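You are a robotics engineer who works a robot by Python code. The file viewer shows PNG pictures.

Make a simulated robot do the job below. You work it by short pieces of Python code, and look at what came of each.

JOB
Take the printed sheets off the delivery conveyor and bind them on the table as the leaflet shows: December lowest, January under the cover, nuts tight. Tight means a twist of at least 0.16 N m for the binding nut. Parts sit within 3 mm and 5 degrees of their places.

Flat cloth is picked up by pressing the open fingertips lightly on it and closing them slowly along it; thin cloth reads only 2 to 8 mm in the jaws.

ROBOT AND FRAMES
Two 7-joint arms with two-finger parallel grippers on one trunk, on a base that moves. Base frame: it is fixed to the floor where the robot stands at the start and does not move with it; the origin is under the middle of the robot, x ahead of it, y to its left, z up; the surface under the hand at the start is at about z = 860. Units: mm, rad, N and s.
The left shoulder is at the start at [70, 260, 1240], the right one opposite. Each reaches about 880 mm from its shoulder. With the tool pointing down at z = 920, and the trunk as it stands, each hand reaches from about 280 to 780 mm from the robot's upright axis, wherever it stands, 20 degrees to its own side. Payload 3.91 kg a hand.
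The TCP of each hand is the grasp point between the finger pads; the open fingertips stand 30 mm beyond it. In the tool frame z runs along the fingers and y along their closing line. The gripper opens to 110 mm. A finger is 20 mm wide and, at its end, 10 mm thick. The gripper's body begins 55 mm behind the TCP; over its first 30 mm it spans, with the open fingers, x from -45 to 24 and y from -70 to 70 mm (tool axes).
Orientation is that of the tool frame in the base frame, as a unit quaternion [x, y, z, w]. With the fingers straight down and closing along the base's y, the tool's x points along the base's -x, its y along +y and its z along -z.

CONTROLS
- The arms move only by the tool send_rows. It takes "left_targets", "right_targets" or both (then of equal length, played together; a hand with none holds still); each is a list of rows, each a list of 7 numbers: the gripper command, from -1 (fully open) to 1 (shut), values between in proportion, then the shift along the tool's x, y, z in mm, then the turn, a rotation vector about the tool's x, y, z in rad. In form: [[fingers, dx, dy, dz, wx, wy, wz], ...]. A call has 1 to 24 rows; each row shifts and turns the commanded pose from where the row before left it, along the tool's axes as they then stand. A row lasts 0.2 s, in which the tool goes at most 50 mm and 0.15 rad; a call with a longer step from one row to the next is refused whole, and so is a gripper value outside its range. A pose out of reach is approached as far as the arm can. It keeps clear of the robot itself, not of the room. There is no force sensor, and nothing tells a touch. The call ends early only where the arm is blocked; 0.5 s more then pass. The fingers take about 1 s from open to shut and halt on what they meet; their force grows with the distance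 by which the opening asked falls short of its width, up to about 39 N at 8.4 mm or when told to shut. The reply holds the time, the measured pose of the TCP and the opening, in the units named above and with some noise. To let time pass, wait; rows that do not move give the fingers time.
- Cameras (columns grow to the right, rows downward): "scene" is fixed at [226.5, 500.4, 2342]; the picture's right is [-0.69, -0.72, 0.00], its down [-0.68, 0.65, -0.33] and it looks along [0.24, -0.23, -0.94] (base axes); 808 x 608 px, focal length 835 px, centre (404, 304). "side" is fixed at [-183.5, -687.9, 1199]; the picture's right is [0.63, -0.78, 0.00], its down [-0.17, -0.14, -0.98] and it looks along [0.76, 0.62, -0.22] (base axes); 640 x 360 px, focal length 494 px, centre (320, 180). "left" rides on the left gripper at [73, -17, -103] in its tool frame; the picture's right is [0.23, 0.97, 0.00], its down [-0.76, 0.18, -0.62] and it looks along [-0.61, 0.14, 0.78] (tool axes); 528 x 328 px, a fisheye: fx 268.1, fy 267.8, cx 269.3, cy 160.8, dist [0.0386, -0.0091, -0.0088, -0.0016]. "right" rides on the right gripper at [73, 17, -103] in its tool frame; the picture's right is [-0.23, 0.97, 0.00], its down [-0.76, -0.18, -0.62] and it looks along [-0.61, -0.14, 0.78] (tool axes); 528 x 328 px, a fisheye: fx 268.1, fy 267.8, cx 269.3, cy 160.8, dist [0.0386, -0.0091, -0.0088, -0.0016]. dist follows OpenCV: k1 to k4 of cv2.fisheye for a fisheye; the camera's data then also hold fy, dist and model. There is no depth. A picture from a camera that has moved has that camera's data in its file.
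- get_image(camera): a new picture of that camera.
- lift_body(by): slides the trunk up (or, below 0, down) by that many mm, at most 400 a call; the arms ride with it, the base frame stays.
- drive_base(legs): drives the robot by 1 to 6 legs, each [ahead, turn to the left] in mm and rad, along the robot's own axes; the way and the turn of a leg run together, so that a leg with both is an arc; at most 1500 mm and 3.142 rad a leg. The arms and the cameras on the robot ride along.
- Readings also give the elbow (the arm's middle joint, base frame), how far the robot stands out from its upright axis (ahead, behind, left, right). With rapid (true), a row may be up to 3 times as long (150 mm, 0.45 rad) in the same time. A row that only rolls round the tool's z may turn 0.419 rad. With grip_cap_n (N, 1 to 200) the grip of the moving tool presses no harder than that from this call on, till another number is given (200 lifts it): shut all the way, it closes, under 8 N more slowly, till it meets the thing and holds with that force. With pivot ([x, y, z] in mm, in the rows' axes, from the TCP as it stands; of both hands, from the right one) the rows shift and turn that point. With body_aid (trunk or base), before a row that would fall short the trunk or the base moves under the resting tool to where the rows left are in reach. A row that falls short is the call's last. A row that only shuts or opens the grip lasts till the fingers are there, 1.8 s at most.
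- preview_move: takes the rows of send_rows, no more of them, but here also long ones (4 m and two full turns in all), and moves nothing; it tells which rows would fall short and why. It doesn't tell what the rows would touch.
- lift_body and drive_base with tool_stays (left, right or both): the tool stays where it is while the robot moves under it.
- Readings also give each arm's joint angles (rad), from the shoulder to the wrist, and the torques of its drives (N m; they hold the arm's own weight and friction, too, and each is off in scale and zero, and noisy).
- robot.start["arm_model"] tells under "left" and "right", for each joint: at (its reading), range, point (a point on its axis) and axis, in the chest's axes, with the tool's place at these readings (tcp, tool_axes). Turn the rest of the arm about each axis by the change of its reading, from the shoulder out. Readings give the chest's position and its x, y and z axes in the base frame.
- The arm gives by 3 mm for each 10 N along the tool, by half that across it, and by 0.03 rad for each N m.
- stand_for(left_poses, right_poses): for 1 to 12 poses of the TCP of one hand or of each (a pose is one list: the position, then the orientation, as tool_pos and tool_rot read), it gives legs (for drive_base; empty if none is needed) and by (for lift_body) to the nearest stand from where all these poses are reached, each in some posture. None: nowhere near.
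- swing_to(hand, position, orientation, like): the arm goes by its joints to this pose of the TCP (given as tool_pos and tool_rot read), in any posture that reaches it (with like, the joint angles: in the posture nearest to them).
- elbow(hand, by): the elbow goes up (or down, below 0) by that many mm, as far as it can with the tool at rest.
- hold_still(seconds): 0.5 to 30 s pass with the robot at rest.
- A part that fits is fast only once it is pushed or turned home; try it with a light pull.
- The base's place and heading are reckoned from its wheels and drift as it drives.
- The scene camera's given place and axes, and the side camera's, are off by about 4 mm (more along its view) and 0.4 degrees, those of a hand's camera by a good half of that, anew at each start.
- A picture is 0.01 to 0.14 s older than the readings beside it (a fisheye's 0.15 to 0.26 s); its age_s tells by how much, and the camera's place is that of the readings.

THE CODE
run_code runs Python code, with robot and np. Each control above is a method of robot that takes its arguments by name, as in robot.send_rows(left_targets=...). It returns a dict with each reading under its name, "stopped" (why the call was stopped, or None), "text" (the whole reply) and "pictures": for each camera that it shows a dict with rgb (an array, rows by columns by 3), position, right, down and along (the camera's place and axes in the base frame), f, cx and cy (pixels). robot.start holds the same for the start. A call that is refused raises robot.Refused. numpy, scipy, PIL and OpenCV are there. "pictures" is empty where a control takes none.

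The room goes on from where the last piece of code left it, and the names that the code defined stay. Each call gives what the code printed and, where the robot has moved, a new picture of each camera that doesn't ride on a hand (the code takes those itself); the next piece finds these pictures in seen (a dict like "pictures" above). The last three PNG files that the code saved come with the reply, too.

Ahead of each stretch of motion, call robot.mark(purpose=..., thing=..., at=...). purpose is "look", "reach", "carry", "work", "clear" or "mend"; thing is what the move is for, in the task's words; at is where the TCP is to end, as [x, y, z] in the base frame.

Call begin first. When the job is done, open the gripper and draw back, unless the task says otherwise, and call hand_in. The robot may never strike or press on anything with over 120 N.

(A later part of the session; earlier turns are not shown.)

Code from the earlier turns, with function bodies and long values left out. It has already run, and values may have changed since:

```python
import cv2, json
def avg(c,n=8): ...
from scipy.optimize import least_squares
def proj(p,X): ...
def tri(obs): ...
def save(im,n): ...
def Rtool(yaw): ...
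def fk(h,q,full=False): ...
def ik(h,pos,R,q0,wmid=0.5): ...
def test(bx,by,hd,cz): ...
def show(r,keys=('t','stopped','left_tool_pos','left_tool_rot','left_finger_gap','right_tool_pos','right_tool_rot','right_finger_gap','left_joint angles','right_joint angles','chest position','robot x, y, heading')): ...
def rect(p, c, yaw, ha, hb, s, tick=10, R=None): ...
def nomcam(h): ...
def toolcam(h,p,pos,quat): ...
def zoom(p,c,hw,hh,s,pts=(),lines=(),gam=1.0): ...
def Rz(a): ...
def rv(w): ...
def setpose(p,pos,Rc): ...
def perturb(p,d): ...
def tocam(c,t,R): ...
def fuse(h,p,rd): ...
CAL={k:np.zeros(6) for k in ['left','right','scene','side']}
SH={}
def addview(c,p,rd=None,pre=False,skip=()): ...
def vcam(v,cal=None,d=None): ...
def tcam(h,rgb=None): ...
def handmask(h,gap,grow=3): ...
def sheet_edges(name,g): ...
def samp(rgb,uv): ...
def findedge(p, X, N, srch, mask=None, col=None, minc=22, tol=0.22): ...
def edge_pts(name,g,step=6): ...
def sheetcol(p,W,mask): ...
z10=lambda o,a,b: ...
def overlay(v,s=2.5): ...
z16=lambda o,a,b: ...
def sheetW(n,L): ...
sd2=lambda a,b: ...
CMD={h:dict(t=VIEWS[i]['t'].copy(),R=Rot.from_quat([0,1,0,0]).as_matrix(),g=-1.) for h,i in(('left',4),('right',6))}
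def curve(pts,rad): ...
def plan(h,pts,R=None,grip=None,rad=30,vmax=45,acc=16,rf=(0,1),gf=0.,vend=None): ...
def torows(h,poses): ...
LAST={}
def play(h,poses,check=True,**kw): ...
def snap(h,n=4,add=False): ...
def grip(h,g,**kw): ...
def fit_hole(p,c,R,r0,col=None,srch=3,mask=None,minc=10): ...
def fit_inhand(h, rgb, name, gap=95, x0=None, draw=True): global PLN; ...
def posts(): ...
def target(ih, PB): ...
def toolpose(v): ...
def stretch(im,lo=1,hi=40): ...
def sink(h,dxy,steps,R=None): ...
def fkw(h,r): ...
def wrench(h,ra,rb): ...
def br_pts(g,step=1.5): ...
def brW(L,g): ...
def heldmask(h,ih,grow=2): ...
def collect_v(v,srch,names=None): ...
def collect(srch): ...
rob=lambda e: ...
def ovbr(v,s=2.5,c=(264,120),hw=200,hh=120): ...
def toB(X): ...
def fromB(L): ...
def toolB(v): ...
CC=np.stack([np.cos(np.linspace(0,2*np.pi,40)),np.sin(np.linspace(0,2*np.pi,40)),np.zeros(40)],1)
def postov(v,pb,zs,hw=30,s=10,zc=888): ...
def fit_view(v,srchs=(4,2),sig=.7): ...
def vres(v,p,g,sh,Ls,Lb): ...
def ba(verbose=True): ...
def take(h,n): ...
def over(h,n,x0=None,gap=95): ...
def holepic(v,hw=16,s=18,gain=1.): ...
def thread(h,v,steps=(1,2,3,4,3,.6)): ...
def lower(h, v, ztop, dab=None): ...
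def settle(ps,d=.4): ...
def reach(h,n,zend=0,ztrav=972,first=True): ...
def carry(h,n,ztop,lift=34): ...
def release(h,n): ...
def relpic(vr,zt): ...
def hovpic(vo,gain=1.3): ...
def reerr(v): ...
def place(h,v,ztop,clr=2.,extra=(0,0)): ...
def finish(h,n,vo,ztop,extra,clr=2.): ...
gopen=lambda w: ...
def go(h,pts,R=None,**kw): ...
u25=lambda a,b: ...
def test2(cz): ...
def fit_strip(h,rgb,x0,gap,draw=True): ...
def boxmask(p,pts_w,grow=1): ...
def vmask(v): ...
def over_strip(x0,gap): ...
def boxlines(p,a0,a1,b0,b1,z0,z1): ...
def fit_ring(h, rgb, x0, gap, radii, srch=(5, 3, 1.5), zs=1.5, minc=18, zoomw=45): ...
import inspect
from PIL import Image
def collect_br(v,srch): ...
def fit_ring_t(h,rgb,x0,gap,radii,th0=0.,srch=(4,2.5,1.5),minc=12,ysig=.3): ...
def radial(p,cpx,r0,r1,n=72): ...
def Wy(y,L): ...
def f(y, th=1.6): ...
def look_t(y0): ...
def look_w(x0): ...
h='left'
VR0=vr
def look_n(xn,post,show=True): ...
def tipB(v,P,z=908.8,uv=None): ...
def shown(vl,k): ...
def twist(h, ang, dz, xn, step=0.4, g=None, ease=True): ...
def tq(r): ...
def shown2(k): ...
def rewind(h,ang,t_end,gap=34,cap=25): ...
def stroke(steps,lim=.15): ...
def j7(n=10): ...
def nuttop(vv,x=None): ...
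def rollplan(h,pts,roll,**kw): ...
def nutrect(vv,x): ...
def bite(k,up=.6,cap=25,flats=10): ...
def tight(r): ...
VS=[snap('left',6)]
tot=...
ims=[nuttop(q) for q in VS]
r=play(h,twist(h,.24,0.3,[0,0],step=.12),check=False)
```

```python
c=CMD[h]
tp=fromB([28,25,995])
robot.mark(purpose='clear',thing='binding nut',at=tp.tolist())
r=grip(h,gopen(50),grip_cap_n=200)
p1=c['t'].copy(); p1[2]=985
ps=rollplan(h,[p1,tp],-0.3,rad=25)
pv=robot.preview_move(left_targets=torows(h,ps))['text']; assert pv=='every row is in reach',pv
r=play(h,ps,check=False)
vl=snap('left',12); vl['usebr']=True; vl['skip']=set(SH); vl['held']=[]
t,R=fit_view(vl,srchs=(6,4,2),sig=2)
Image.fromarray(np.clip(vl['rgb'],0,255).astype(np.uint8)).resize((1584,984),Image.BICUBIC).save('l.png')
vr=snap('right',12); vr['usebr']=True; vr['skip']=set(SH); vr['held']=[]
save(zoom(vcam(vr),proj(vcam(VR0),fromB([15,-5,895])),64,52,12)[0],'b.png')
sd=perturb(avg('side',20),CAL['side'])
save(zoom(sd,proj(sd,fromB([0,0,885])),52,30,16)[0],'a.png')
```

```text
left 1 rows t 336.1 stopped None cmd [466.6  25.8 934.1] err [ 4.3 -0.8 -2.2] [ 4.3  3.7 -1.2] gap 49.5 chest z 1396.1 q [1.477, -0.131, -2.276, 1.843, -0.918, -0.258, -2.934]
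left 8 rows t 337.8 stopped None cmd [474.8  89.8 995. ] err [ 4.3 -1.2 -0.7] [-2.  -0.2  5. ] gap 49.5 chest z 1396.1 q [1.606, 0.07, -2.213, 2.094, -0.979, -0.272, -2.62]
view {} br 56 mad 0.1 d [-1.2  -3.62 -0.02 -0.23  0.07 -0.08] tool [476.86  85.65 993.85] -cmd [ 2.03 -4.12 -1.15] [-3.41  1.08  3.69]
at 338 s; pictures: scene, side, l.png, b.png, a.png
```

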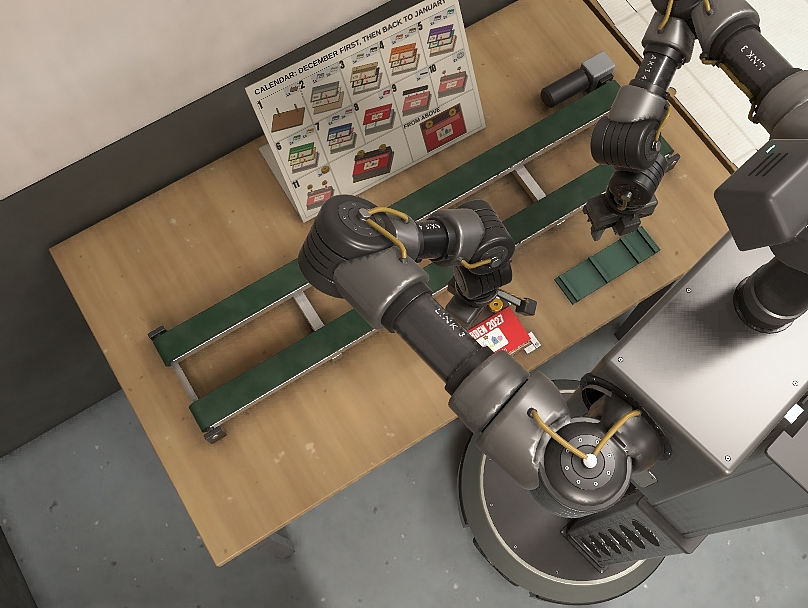

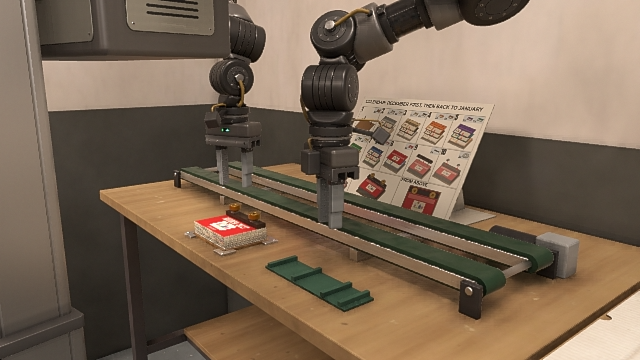

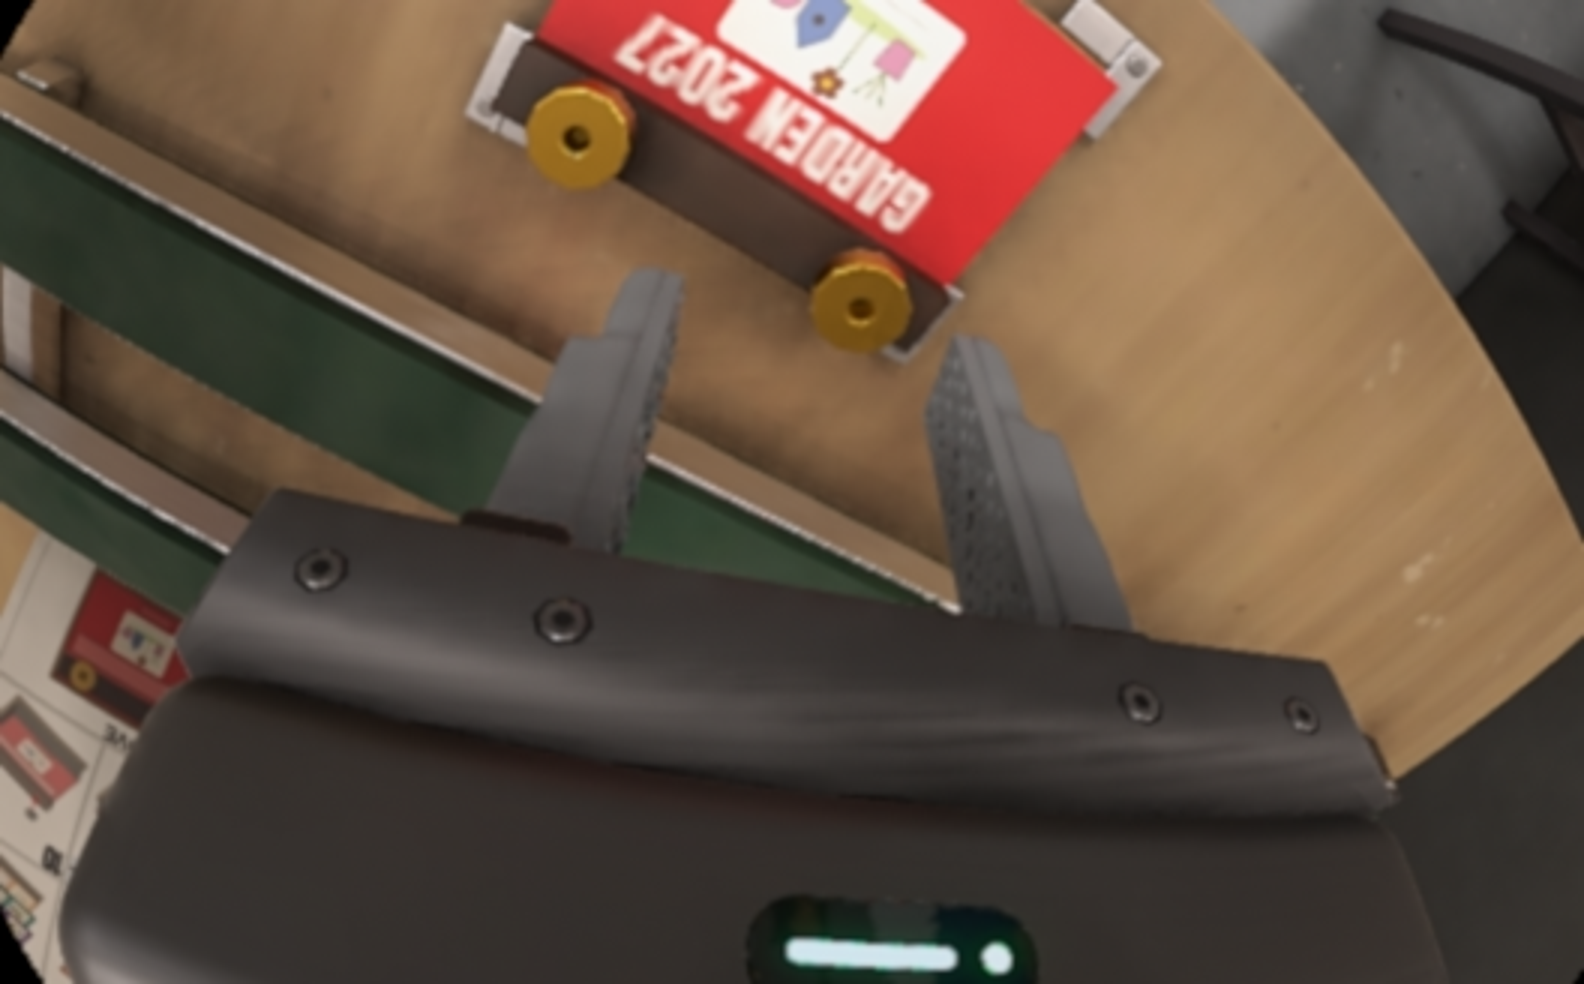

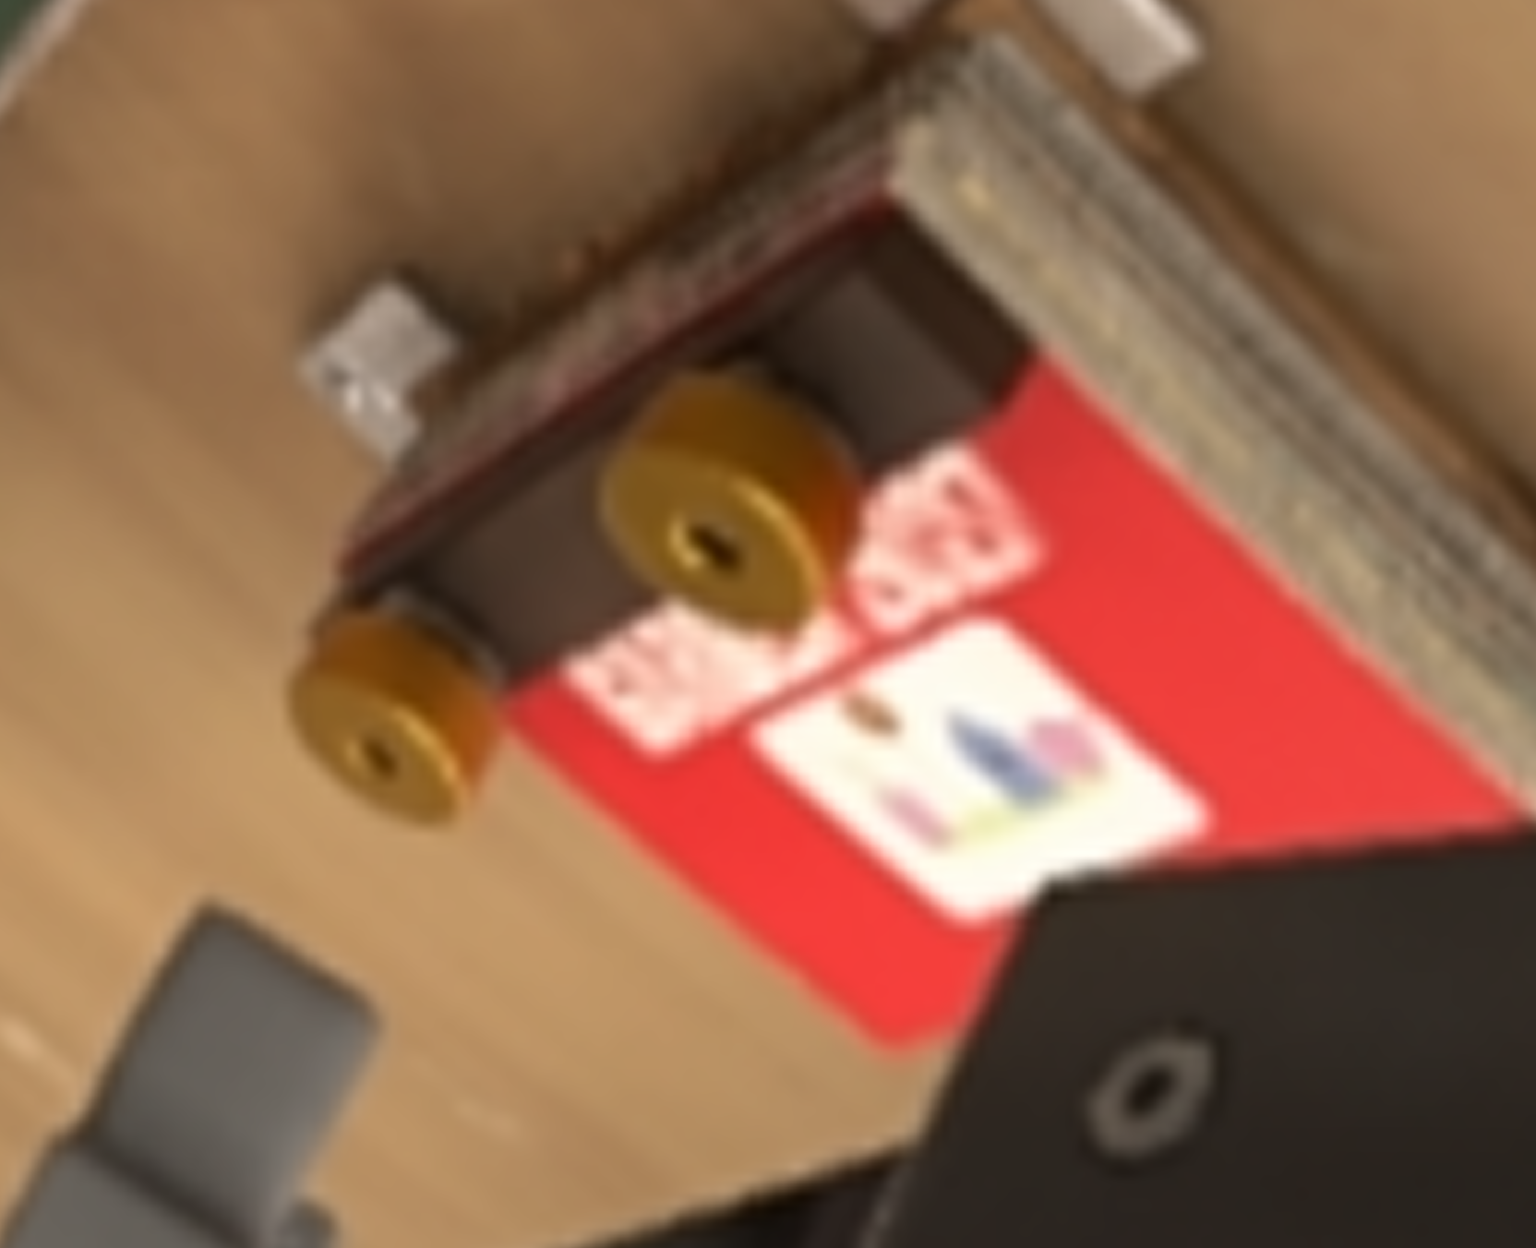

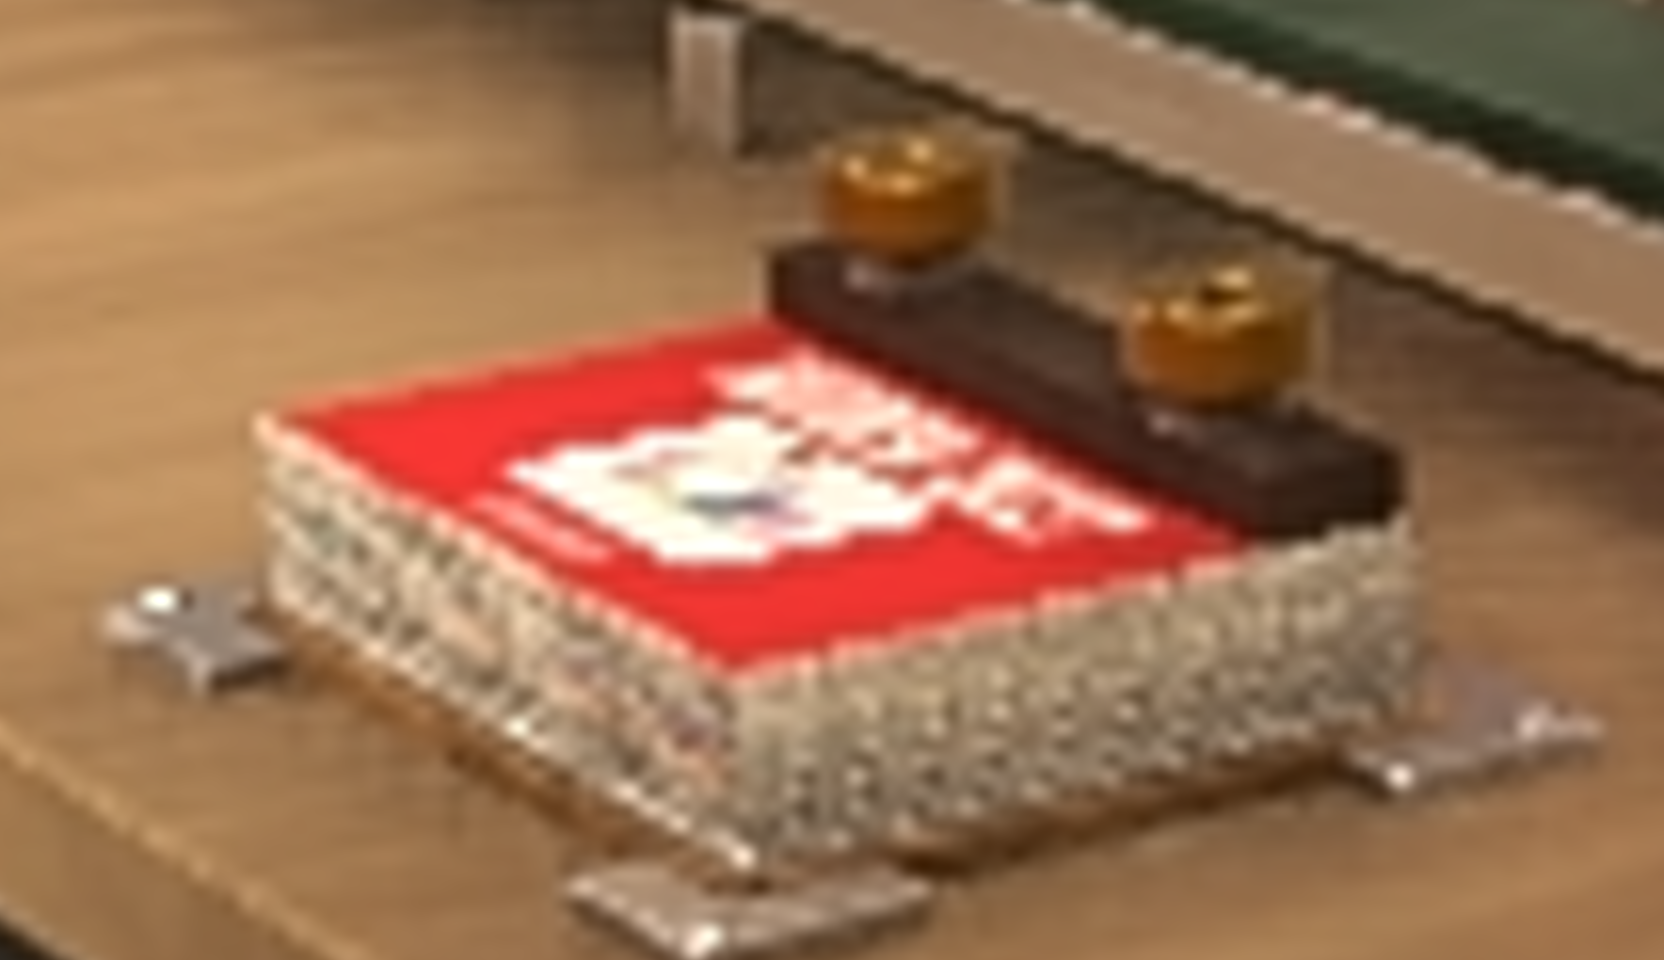

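```python
tr_,Rr_=fit_view(vr,srchs=(4,2),sig=1.5)
pl,pr2=vcam(vl),vcam(vr)
_,o=zoom(pr2,proj(vcam(VR0),fromB([15,-5,895])),64,52,12); o=np.array(o)
an=np.linspace(0,2*np.pi,60,endpoint=False); Cn=np.stack([np.cos(an),np.sin(an),0*an],1)
res=[]
for uvl,uvr in(((861,307),(377,755)),((576,137),(714,548))):
    ul=(np.array(uvl)+.5)/3-.5; ur=o+(np.array(uvr)+.5)/12-.5
    s=least_squares(lambda X:np.r_[proj(pl,X)-ul,proj(pr2,X)-ur],fromB([35,0,913])); res.append(s.x); print(toB(s.x),s.fun.round(2))
print('spacing',np.linalg.norm((res[0]-res[1])[:2]))
L=[proj(pr2,CC*12.2+X) for X in res]+[proj(pr2,CC*9+X-[0,0,13]) for X in res]+[proj(pr2,CC*12.2+X-[0,0,8]) for X in res]
save(zoom(pr2,proj(pr2,(res[0]+res[1])/2-[0,0,5]),32,28,24,lines=L)[0],'b.png')
L=[proj(sd,CC*12.2+X) for X in res]+[proj(sd,CC*9+X-[0,0,13]) for X in res]
c_=proj(sd,fromB([35,0,903]))
save(np.vstack([zoom(sd,c_,28,14,30)[0],zoom(sd,c_,28,14,30,lines=L)[0]]),'a.png')
save(ovbr(vl,4),'c.png')
```

```text
view {} br 126 mad 0.16 d [ 0.2  -0.82 -0.27 -0.34  0.17 -0.06] tool [ 420.37 -207.17  980.35] -cmd [ 0.21 -1.87  0.35] [ 2.39 -2.82  1.57]
[ 36.03  40.13 914.3 ] [ 0.09 -0.5  -0.94 -0.09]
[ 36.4  -40.29 913.93] [ 0.12 -1.07 -1.71 -0.43]
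spacing 80.42485307873723
at 338 s; pictures: b.png, a.png, c.png
```

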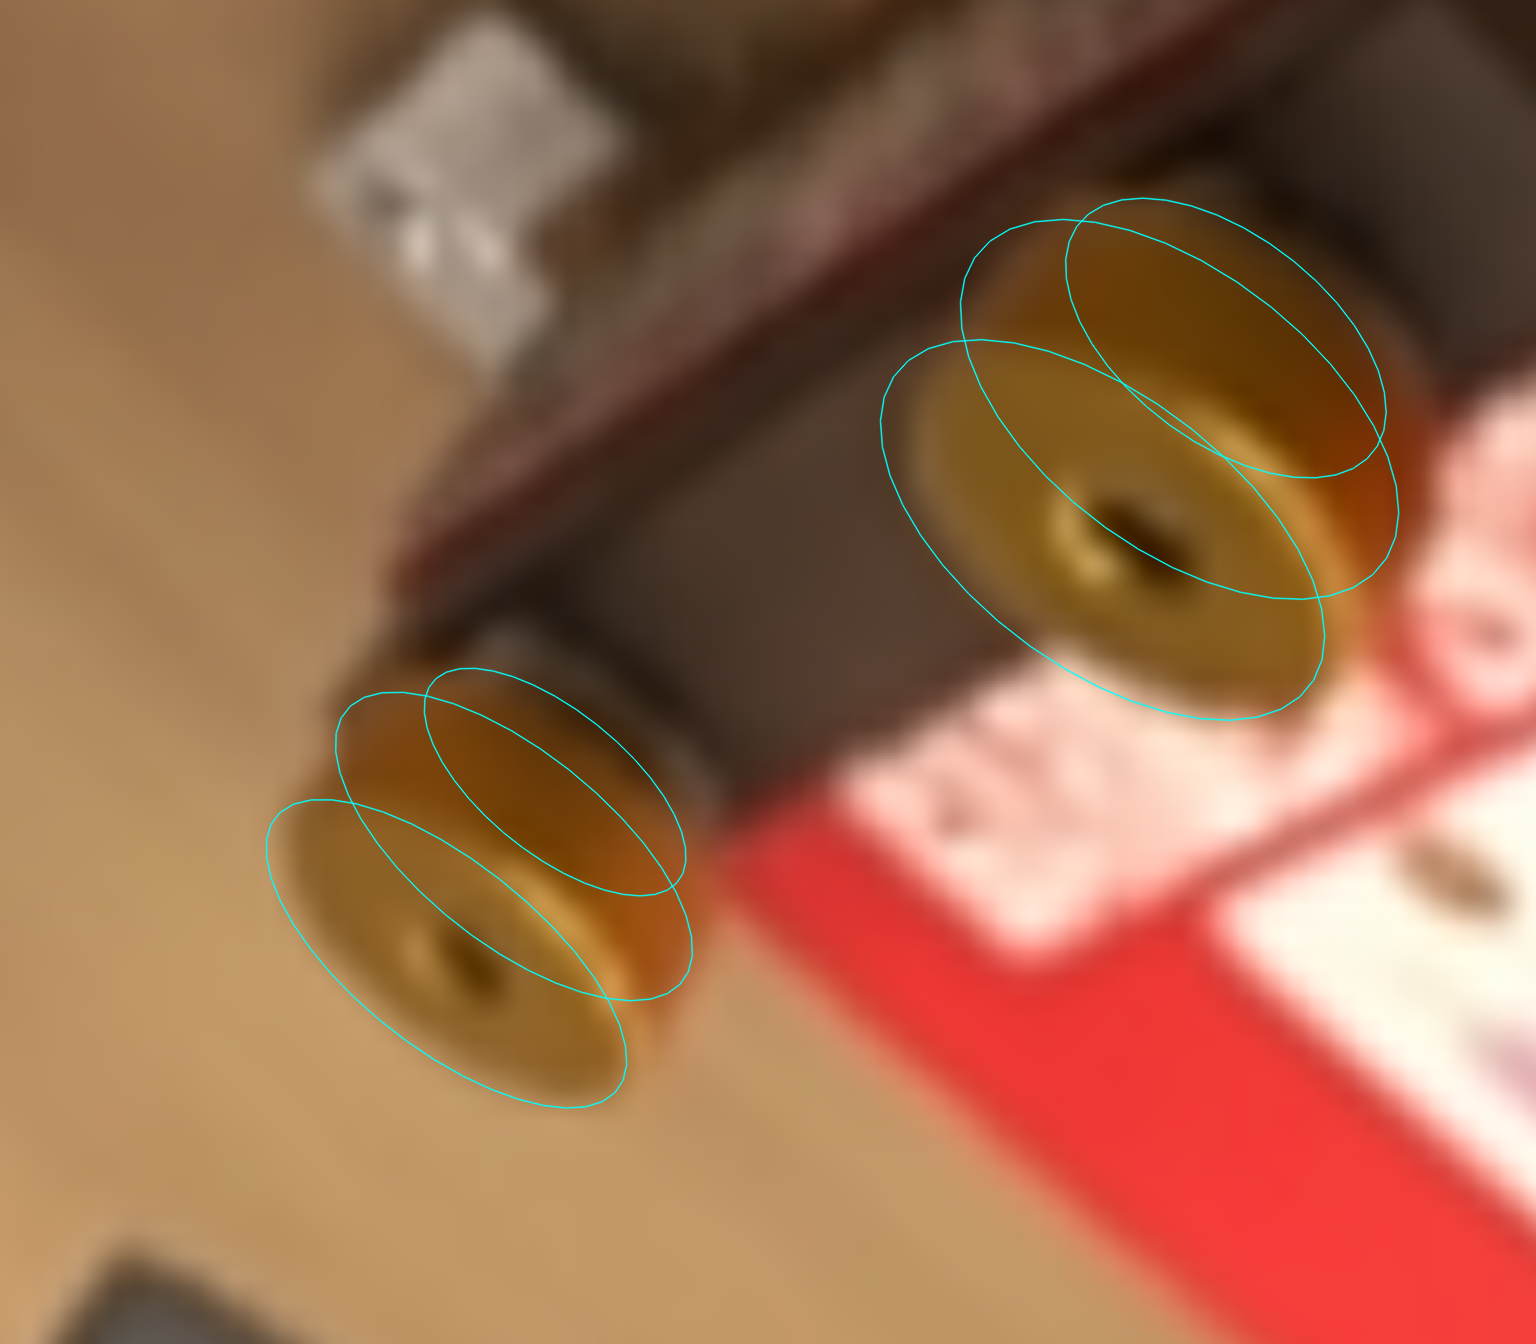

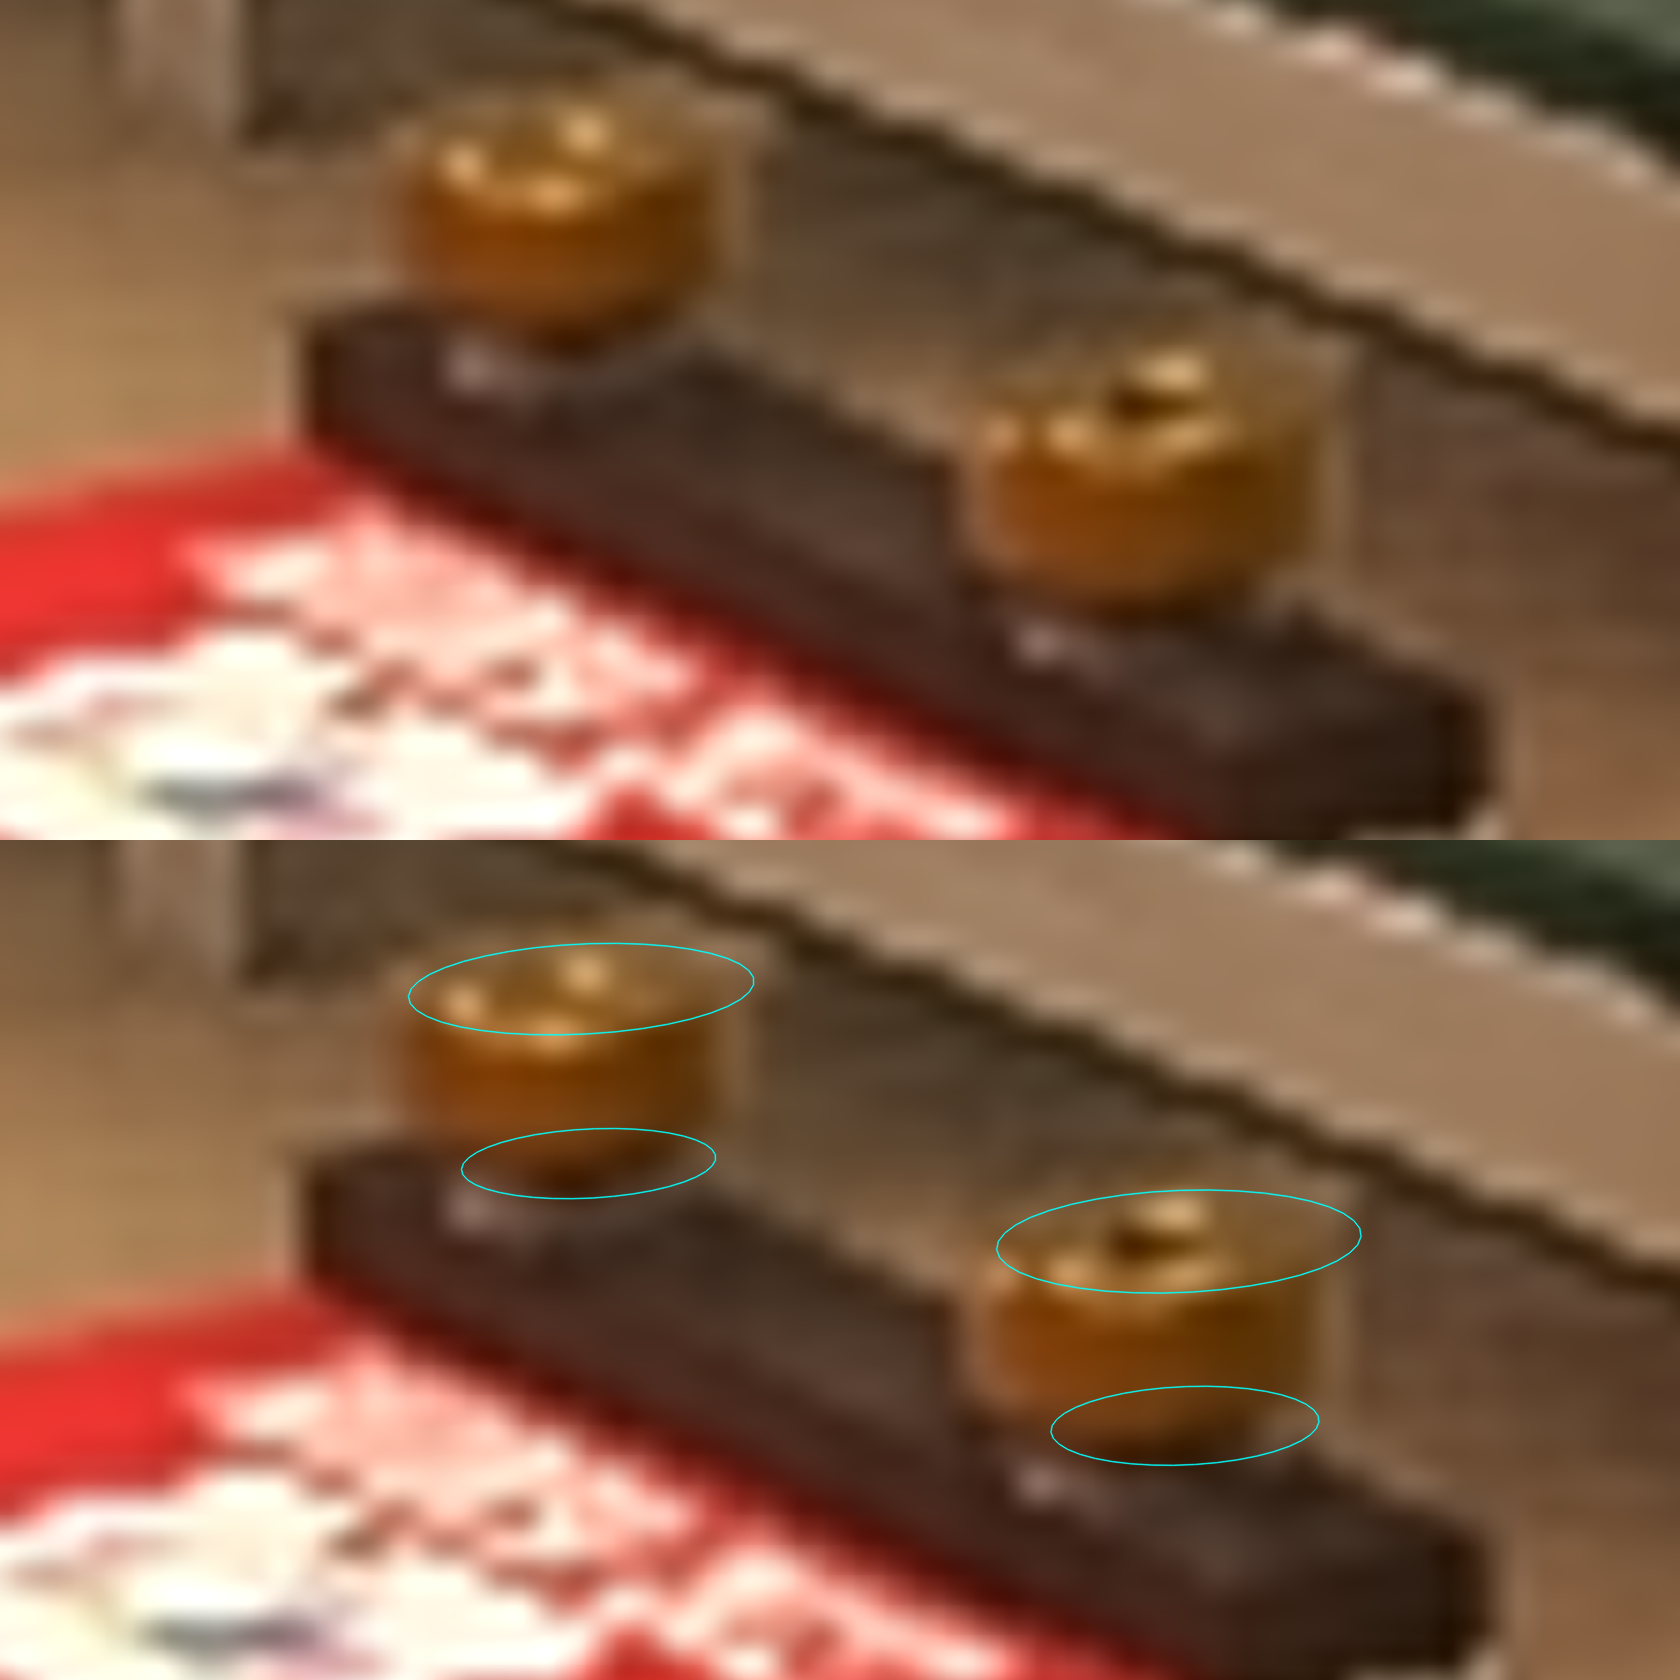

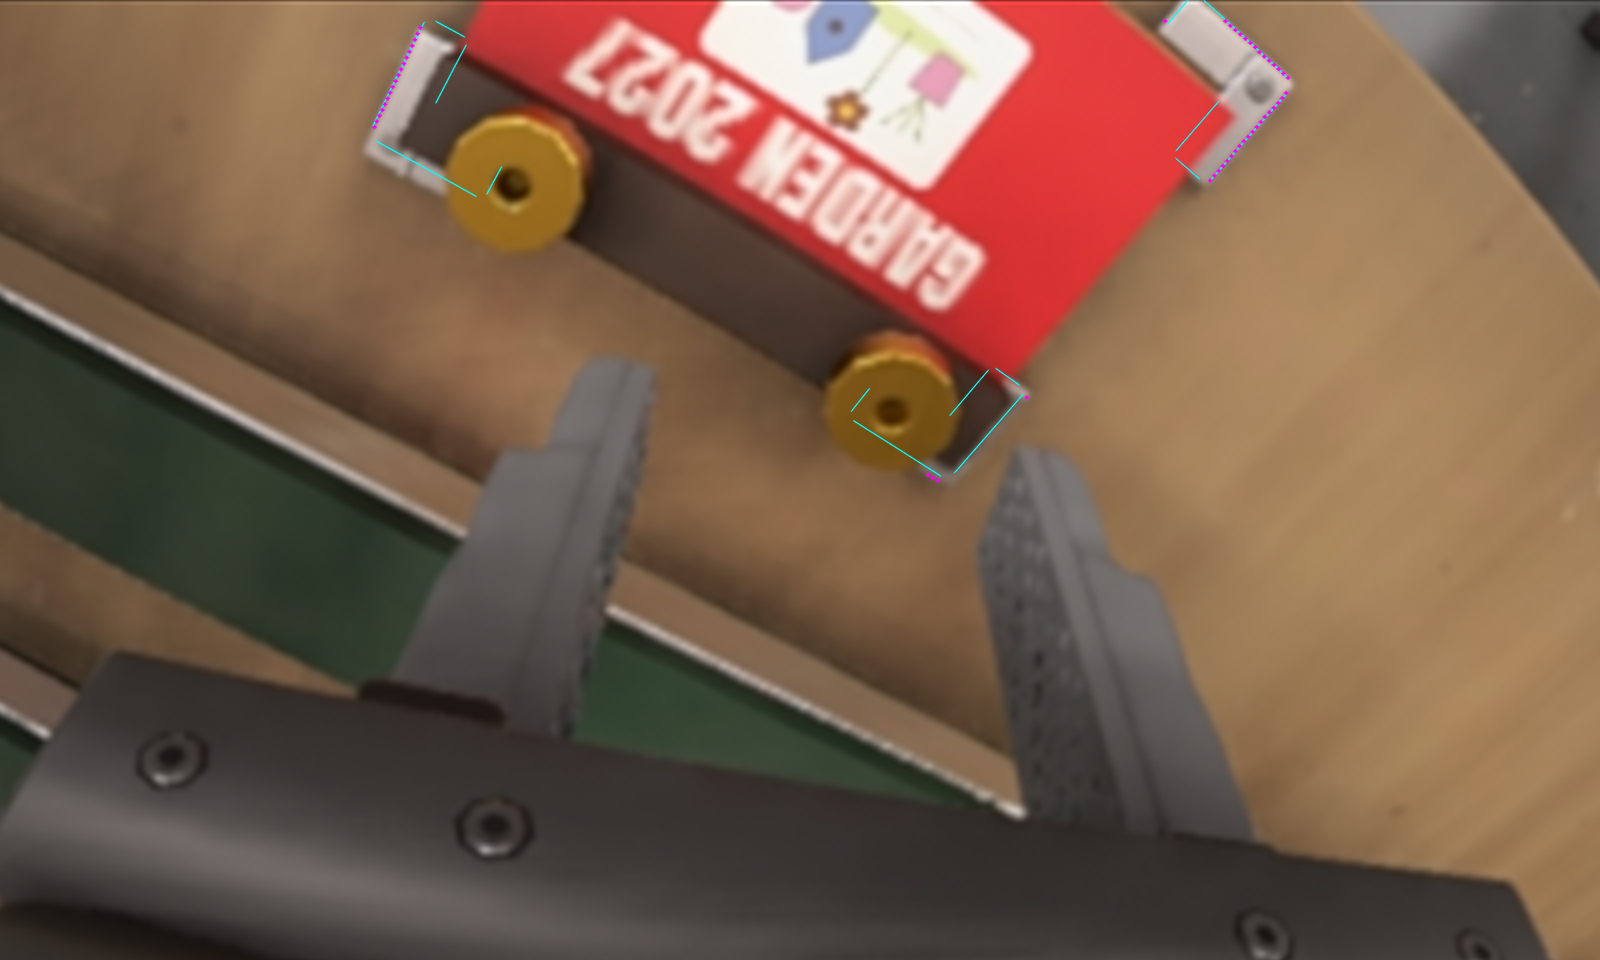

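```python
tgt=fromB([20,230,1010])
print(tgt)
ps=rollplan('left',[tgt],-0.8)
rows=torows('left',ps)
print(len(rows), np.round(np.array(rows),3))
pv=robot.preview_move(left_targets=rows)
print(pv['text'])
```

```text
[ 509.04  292.05 1010.  ]
9 [[  0.09  -2.79   8.17  -0.63   0.     0.    -0.07]
 [  0.09  -9.24  22.09  -1.75   0.     0.    -0.11]
 [  0.09 -18.99  34.03  -2.85   0.     0.    -0.11]
 [  0.09 -25.6   35.74  -3.21   0.     0.    -0.11]
 [  0.09 -25.79  28.57  -2.81   0.     0.    -0.11]
 [  0.09 -20.81  18.39  -2.03   0.     0.    -0.11]
 [  0.09 -13.96   9.79  -1.25   0.     0.    -0.11]
 [  0.09  -5.57   3.03  -0.86   0.     0.    -0.06]
 [  0.09   0.     0.     0.4    0.     0.     0.  ]]
every row is in reach
at 338 s; pictures: scene, side
```

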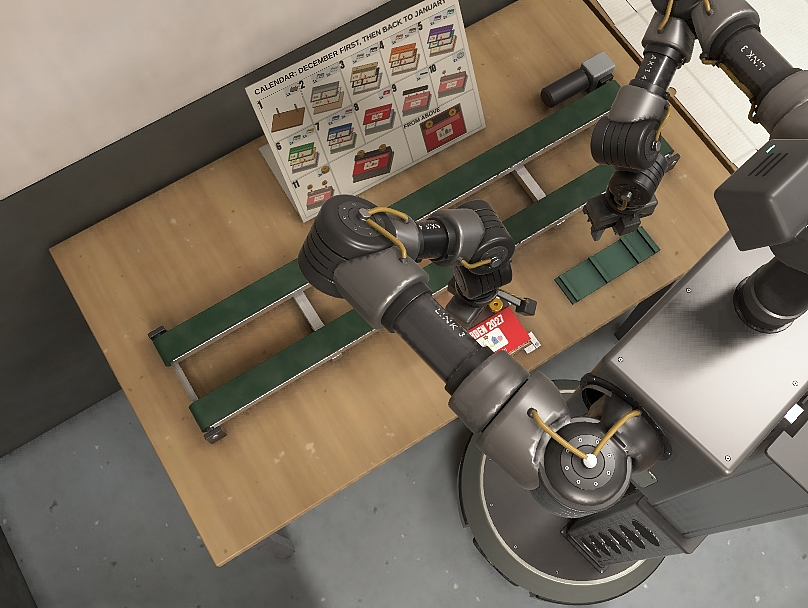

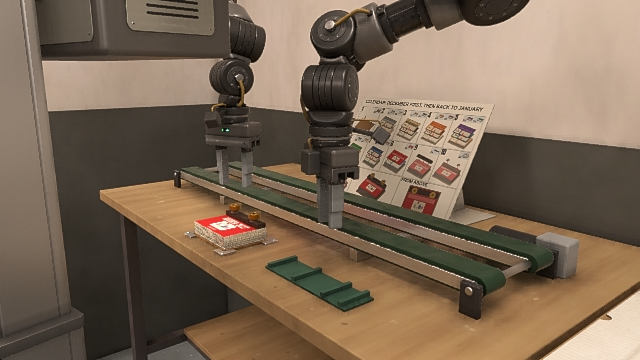

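```python
robot.mark(purpose='clear',thing='calendar',at=[float(v) for v in tgt])
r=play('left',ps,check=False)
try:
    print(r['stopped'], r['text'][:900])
except Exception as e:
    print('x',e, r)
from PIL import Image
a=robot.get_image(camera='scene')['pictures']['scene']['rgb']
b=robot.get_image(camera='side')['pictures']['side']['rgb']
Image.fromarray(a[260:400,420:580]).resize((960,840),Image.LANCZOS).save('fin_scene.png')
Image.fromarray(b[185:270,170:300]).resize((1040,680),Image.LANCZOS).save('fin_side.png')
```

```text
left 9 rows t 339.8 stopped None cmd [ 509.  292. 1010.] err [ 2.1 -1.  -2.2] [-0.9  1.8  3.7] gap 49.5 chest z 1386.0 q [1.641, 0.73, -2.182, 2.178, -1.063, -0.264, -2.388]
None t: 339.8
left_tool_pos: [511.1, 291.0, 1007.8]
left_tool_rot: [-0.464, 0.886, 0.0, -0.001]
left_finger_gap: 49.5
left_joint angles: [1.641, 0.73, -2.182, 2.178, -1.063, -0.264, -2.388]
left_joint torques: [17.41, -0.27, 5.59, 1.74, -0.08, -0.18, -0.03]
left_elbow: [486.6, 495.0, 1389.6]
right_tool_pos: [420.3, -206.3, 980.6]
right_tool_rot: [0.975, -0.223, 0.001, -0.002]
right_finger_gap: 30.4
right_joint angles: [1.436, 0.44, -2.122, 2.391, -1.216, -0.524, 0.77]
right_joint torques: [15.4, 0.52, 4.18, 3.72, -0.27, -0.07, -0.01]
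right_elbow: [540.3, -396.5, 1325.2]
left joints allow a turn about the tool's z of: [0.524, -5.411]
trunk travel left (down, up): [-900.0, 40.0]
robot x, y, heading: [118.7, 2.8, 0.002]
stands out: [498.0, 284.0, 573.0, 475.0]
chest position: [119.4, -0.2, 1386.0]
chest axes: [[1.0, 0.0014, -0.0001], [-0.0014, 1.0, 0.0], [0.0001, 0.0, 1.0]]
at 340 s; pictures: scene, side, fin_scene.png, fin_side.png
```

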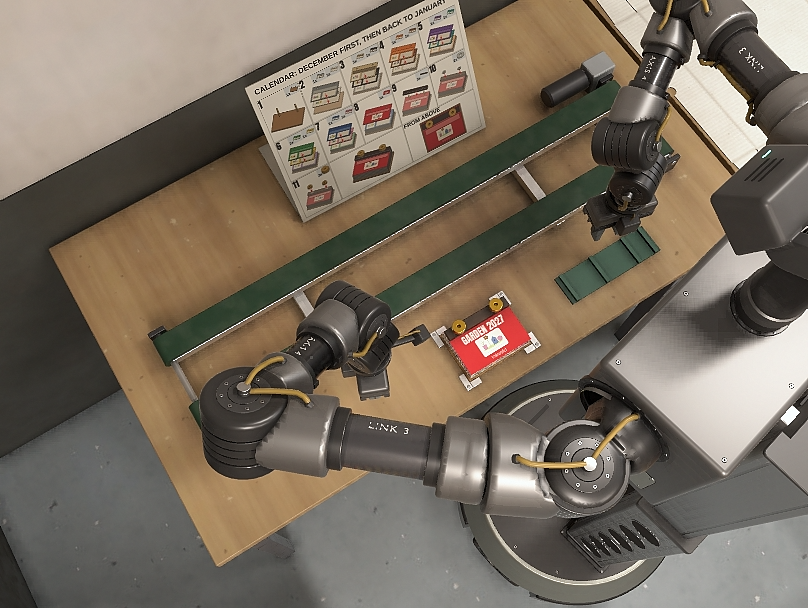

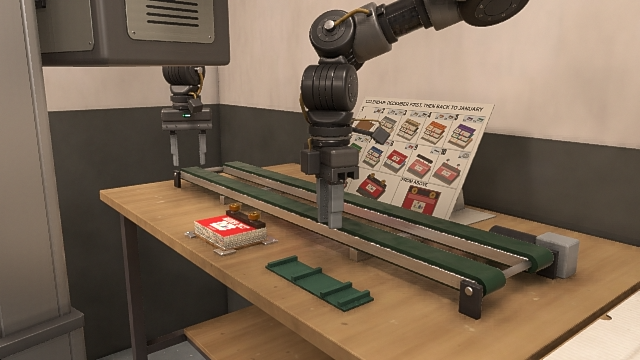

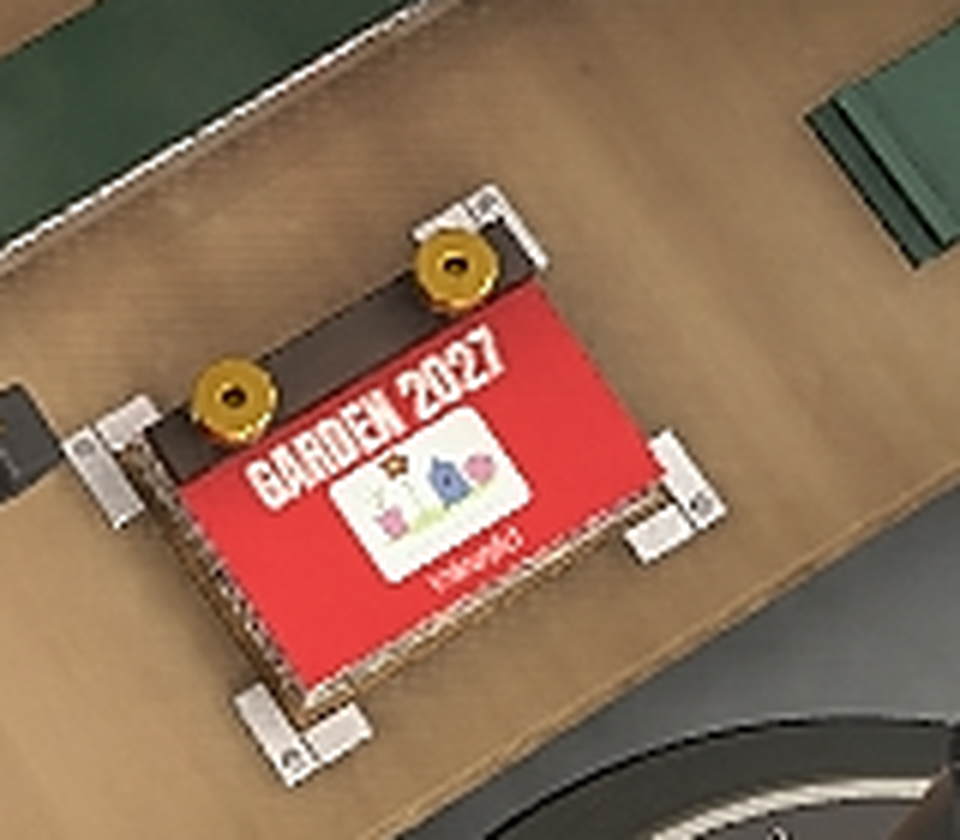

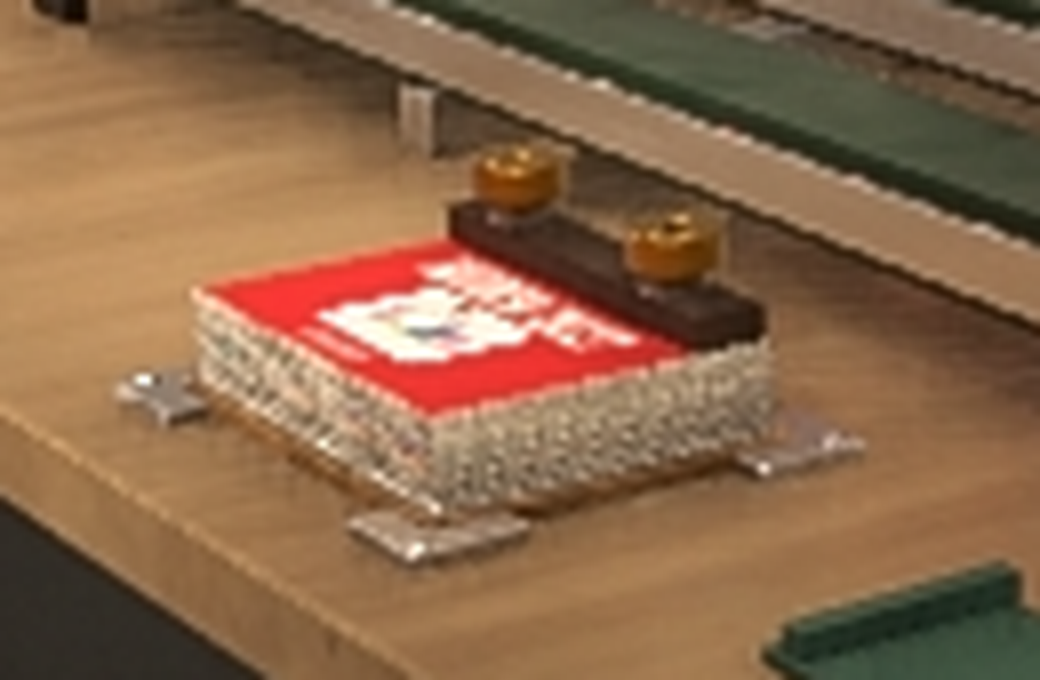

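Request:
hand_in()

```text
Handed in.
```

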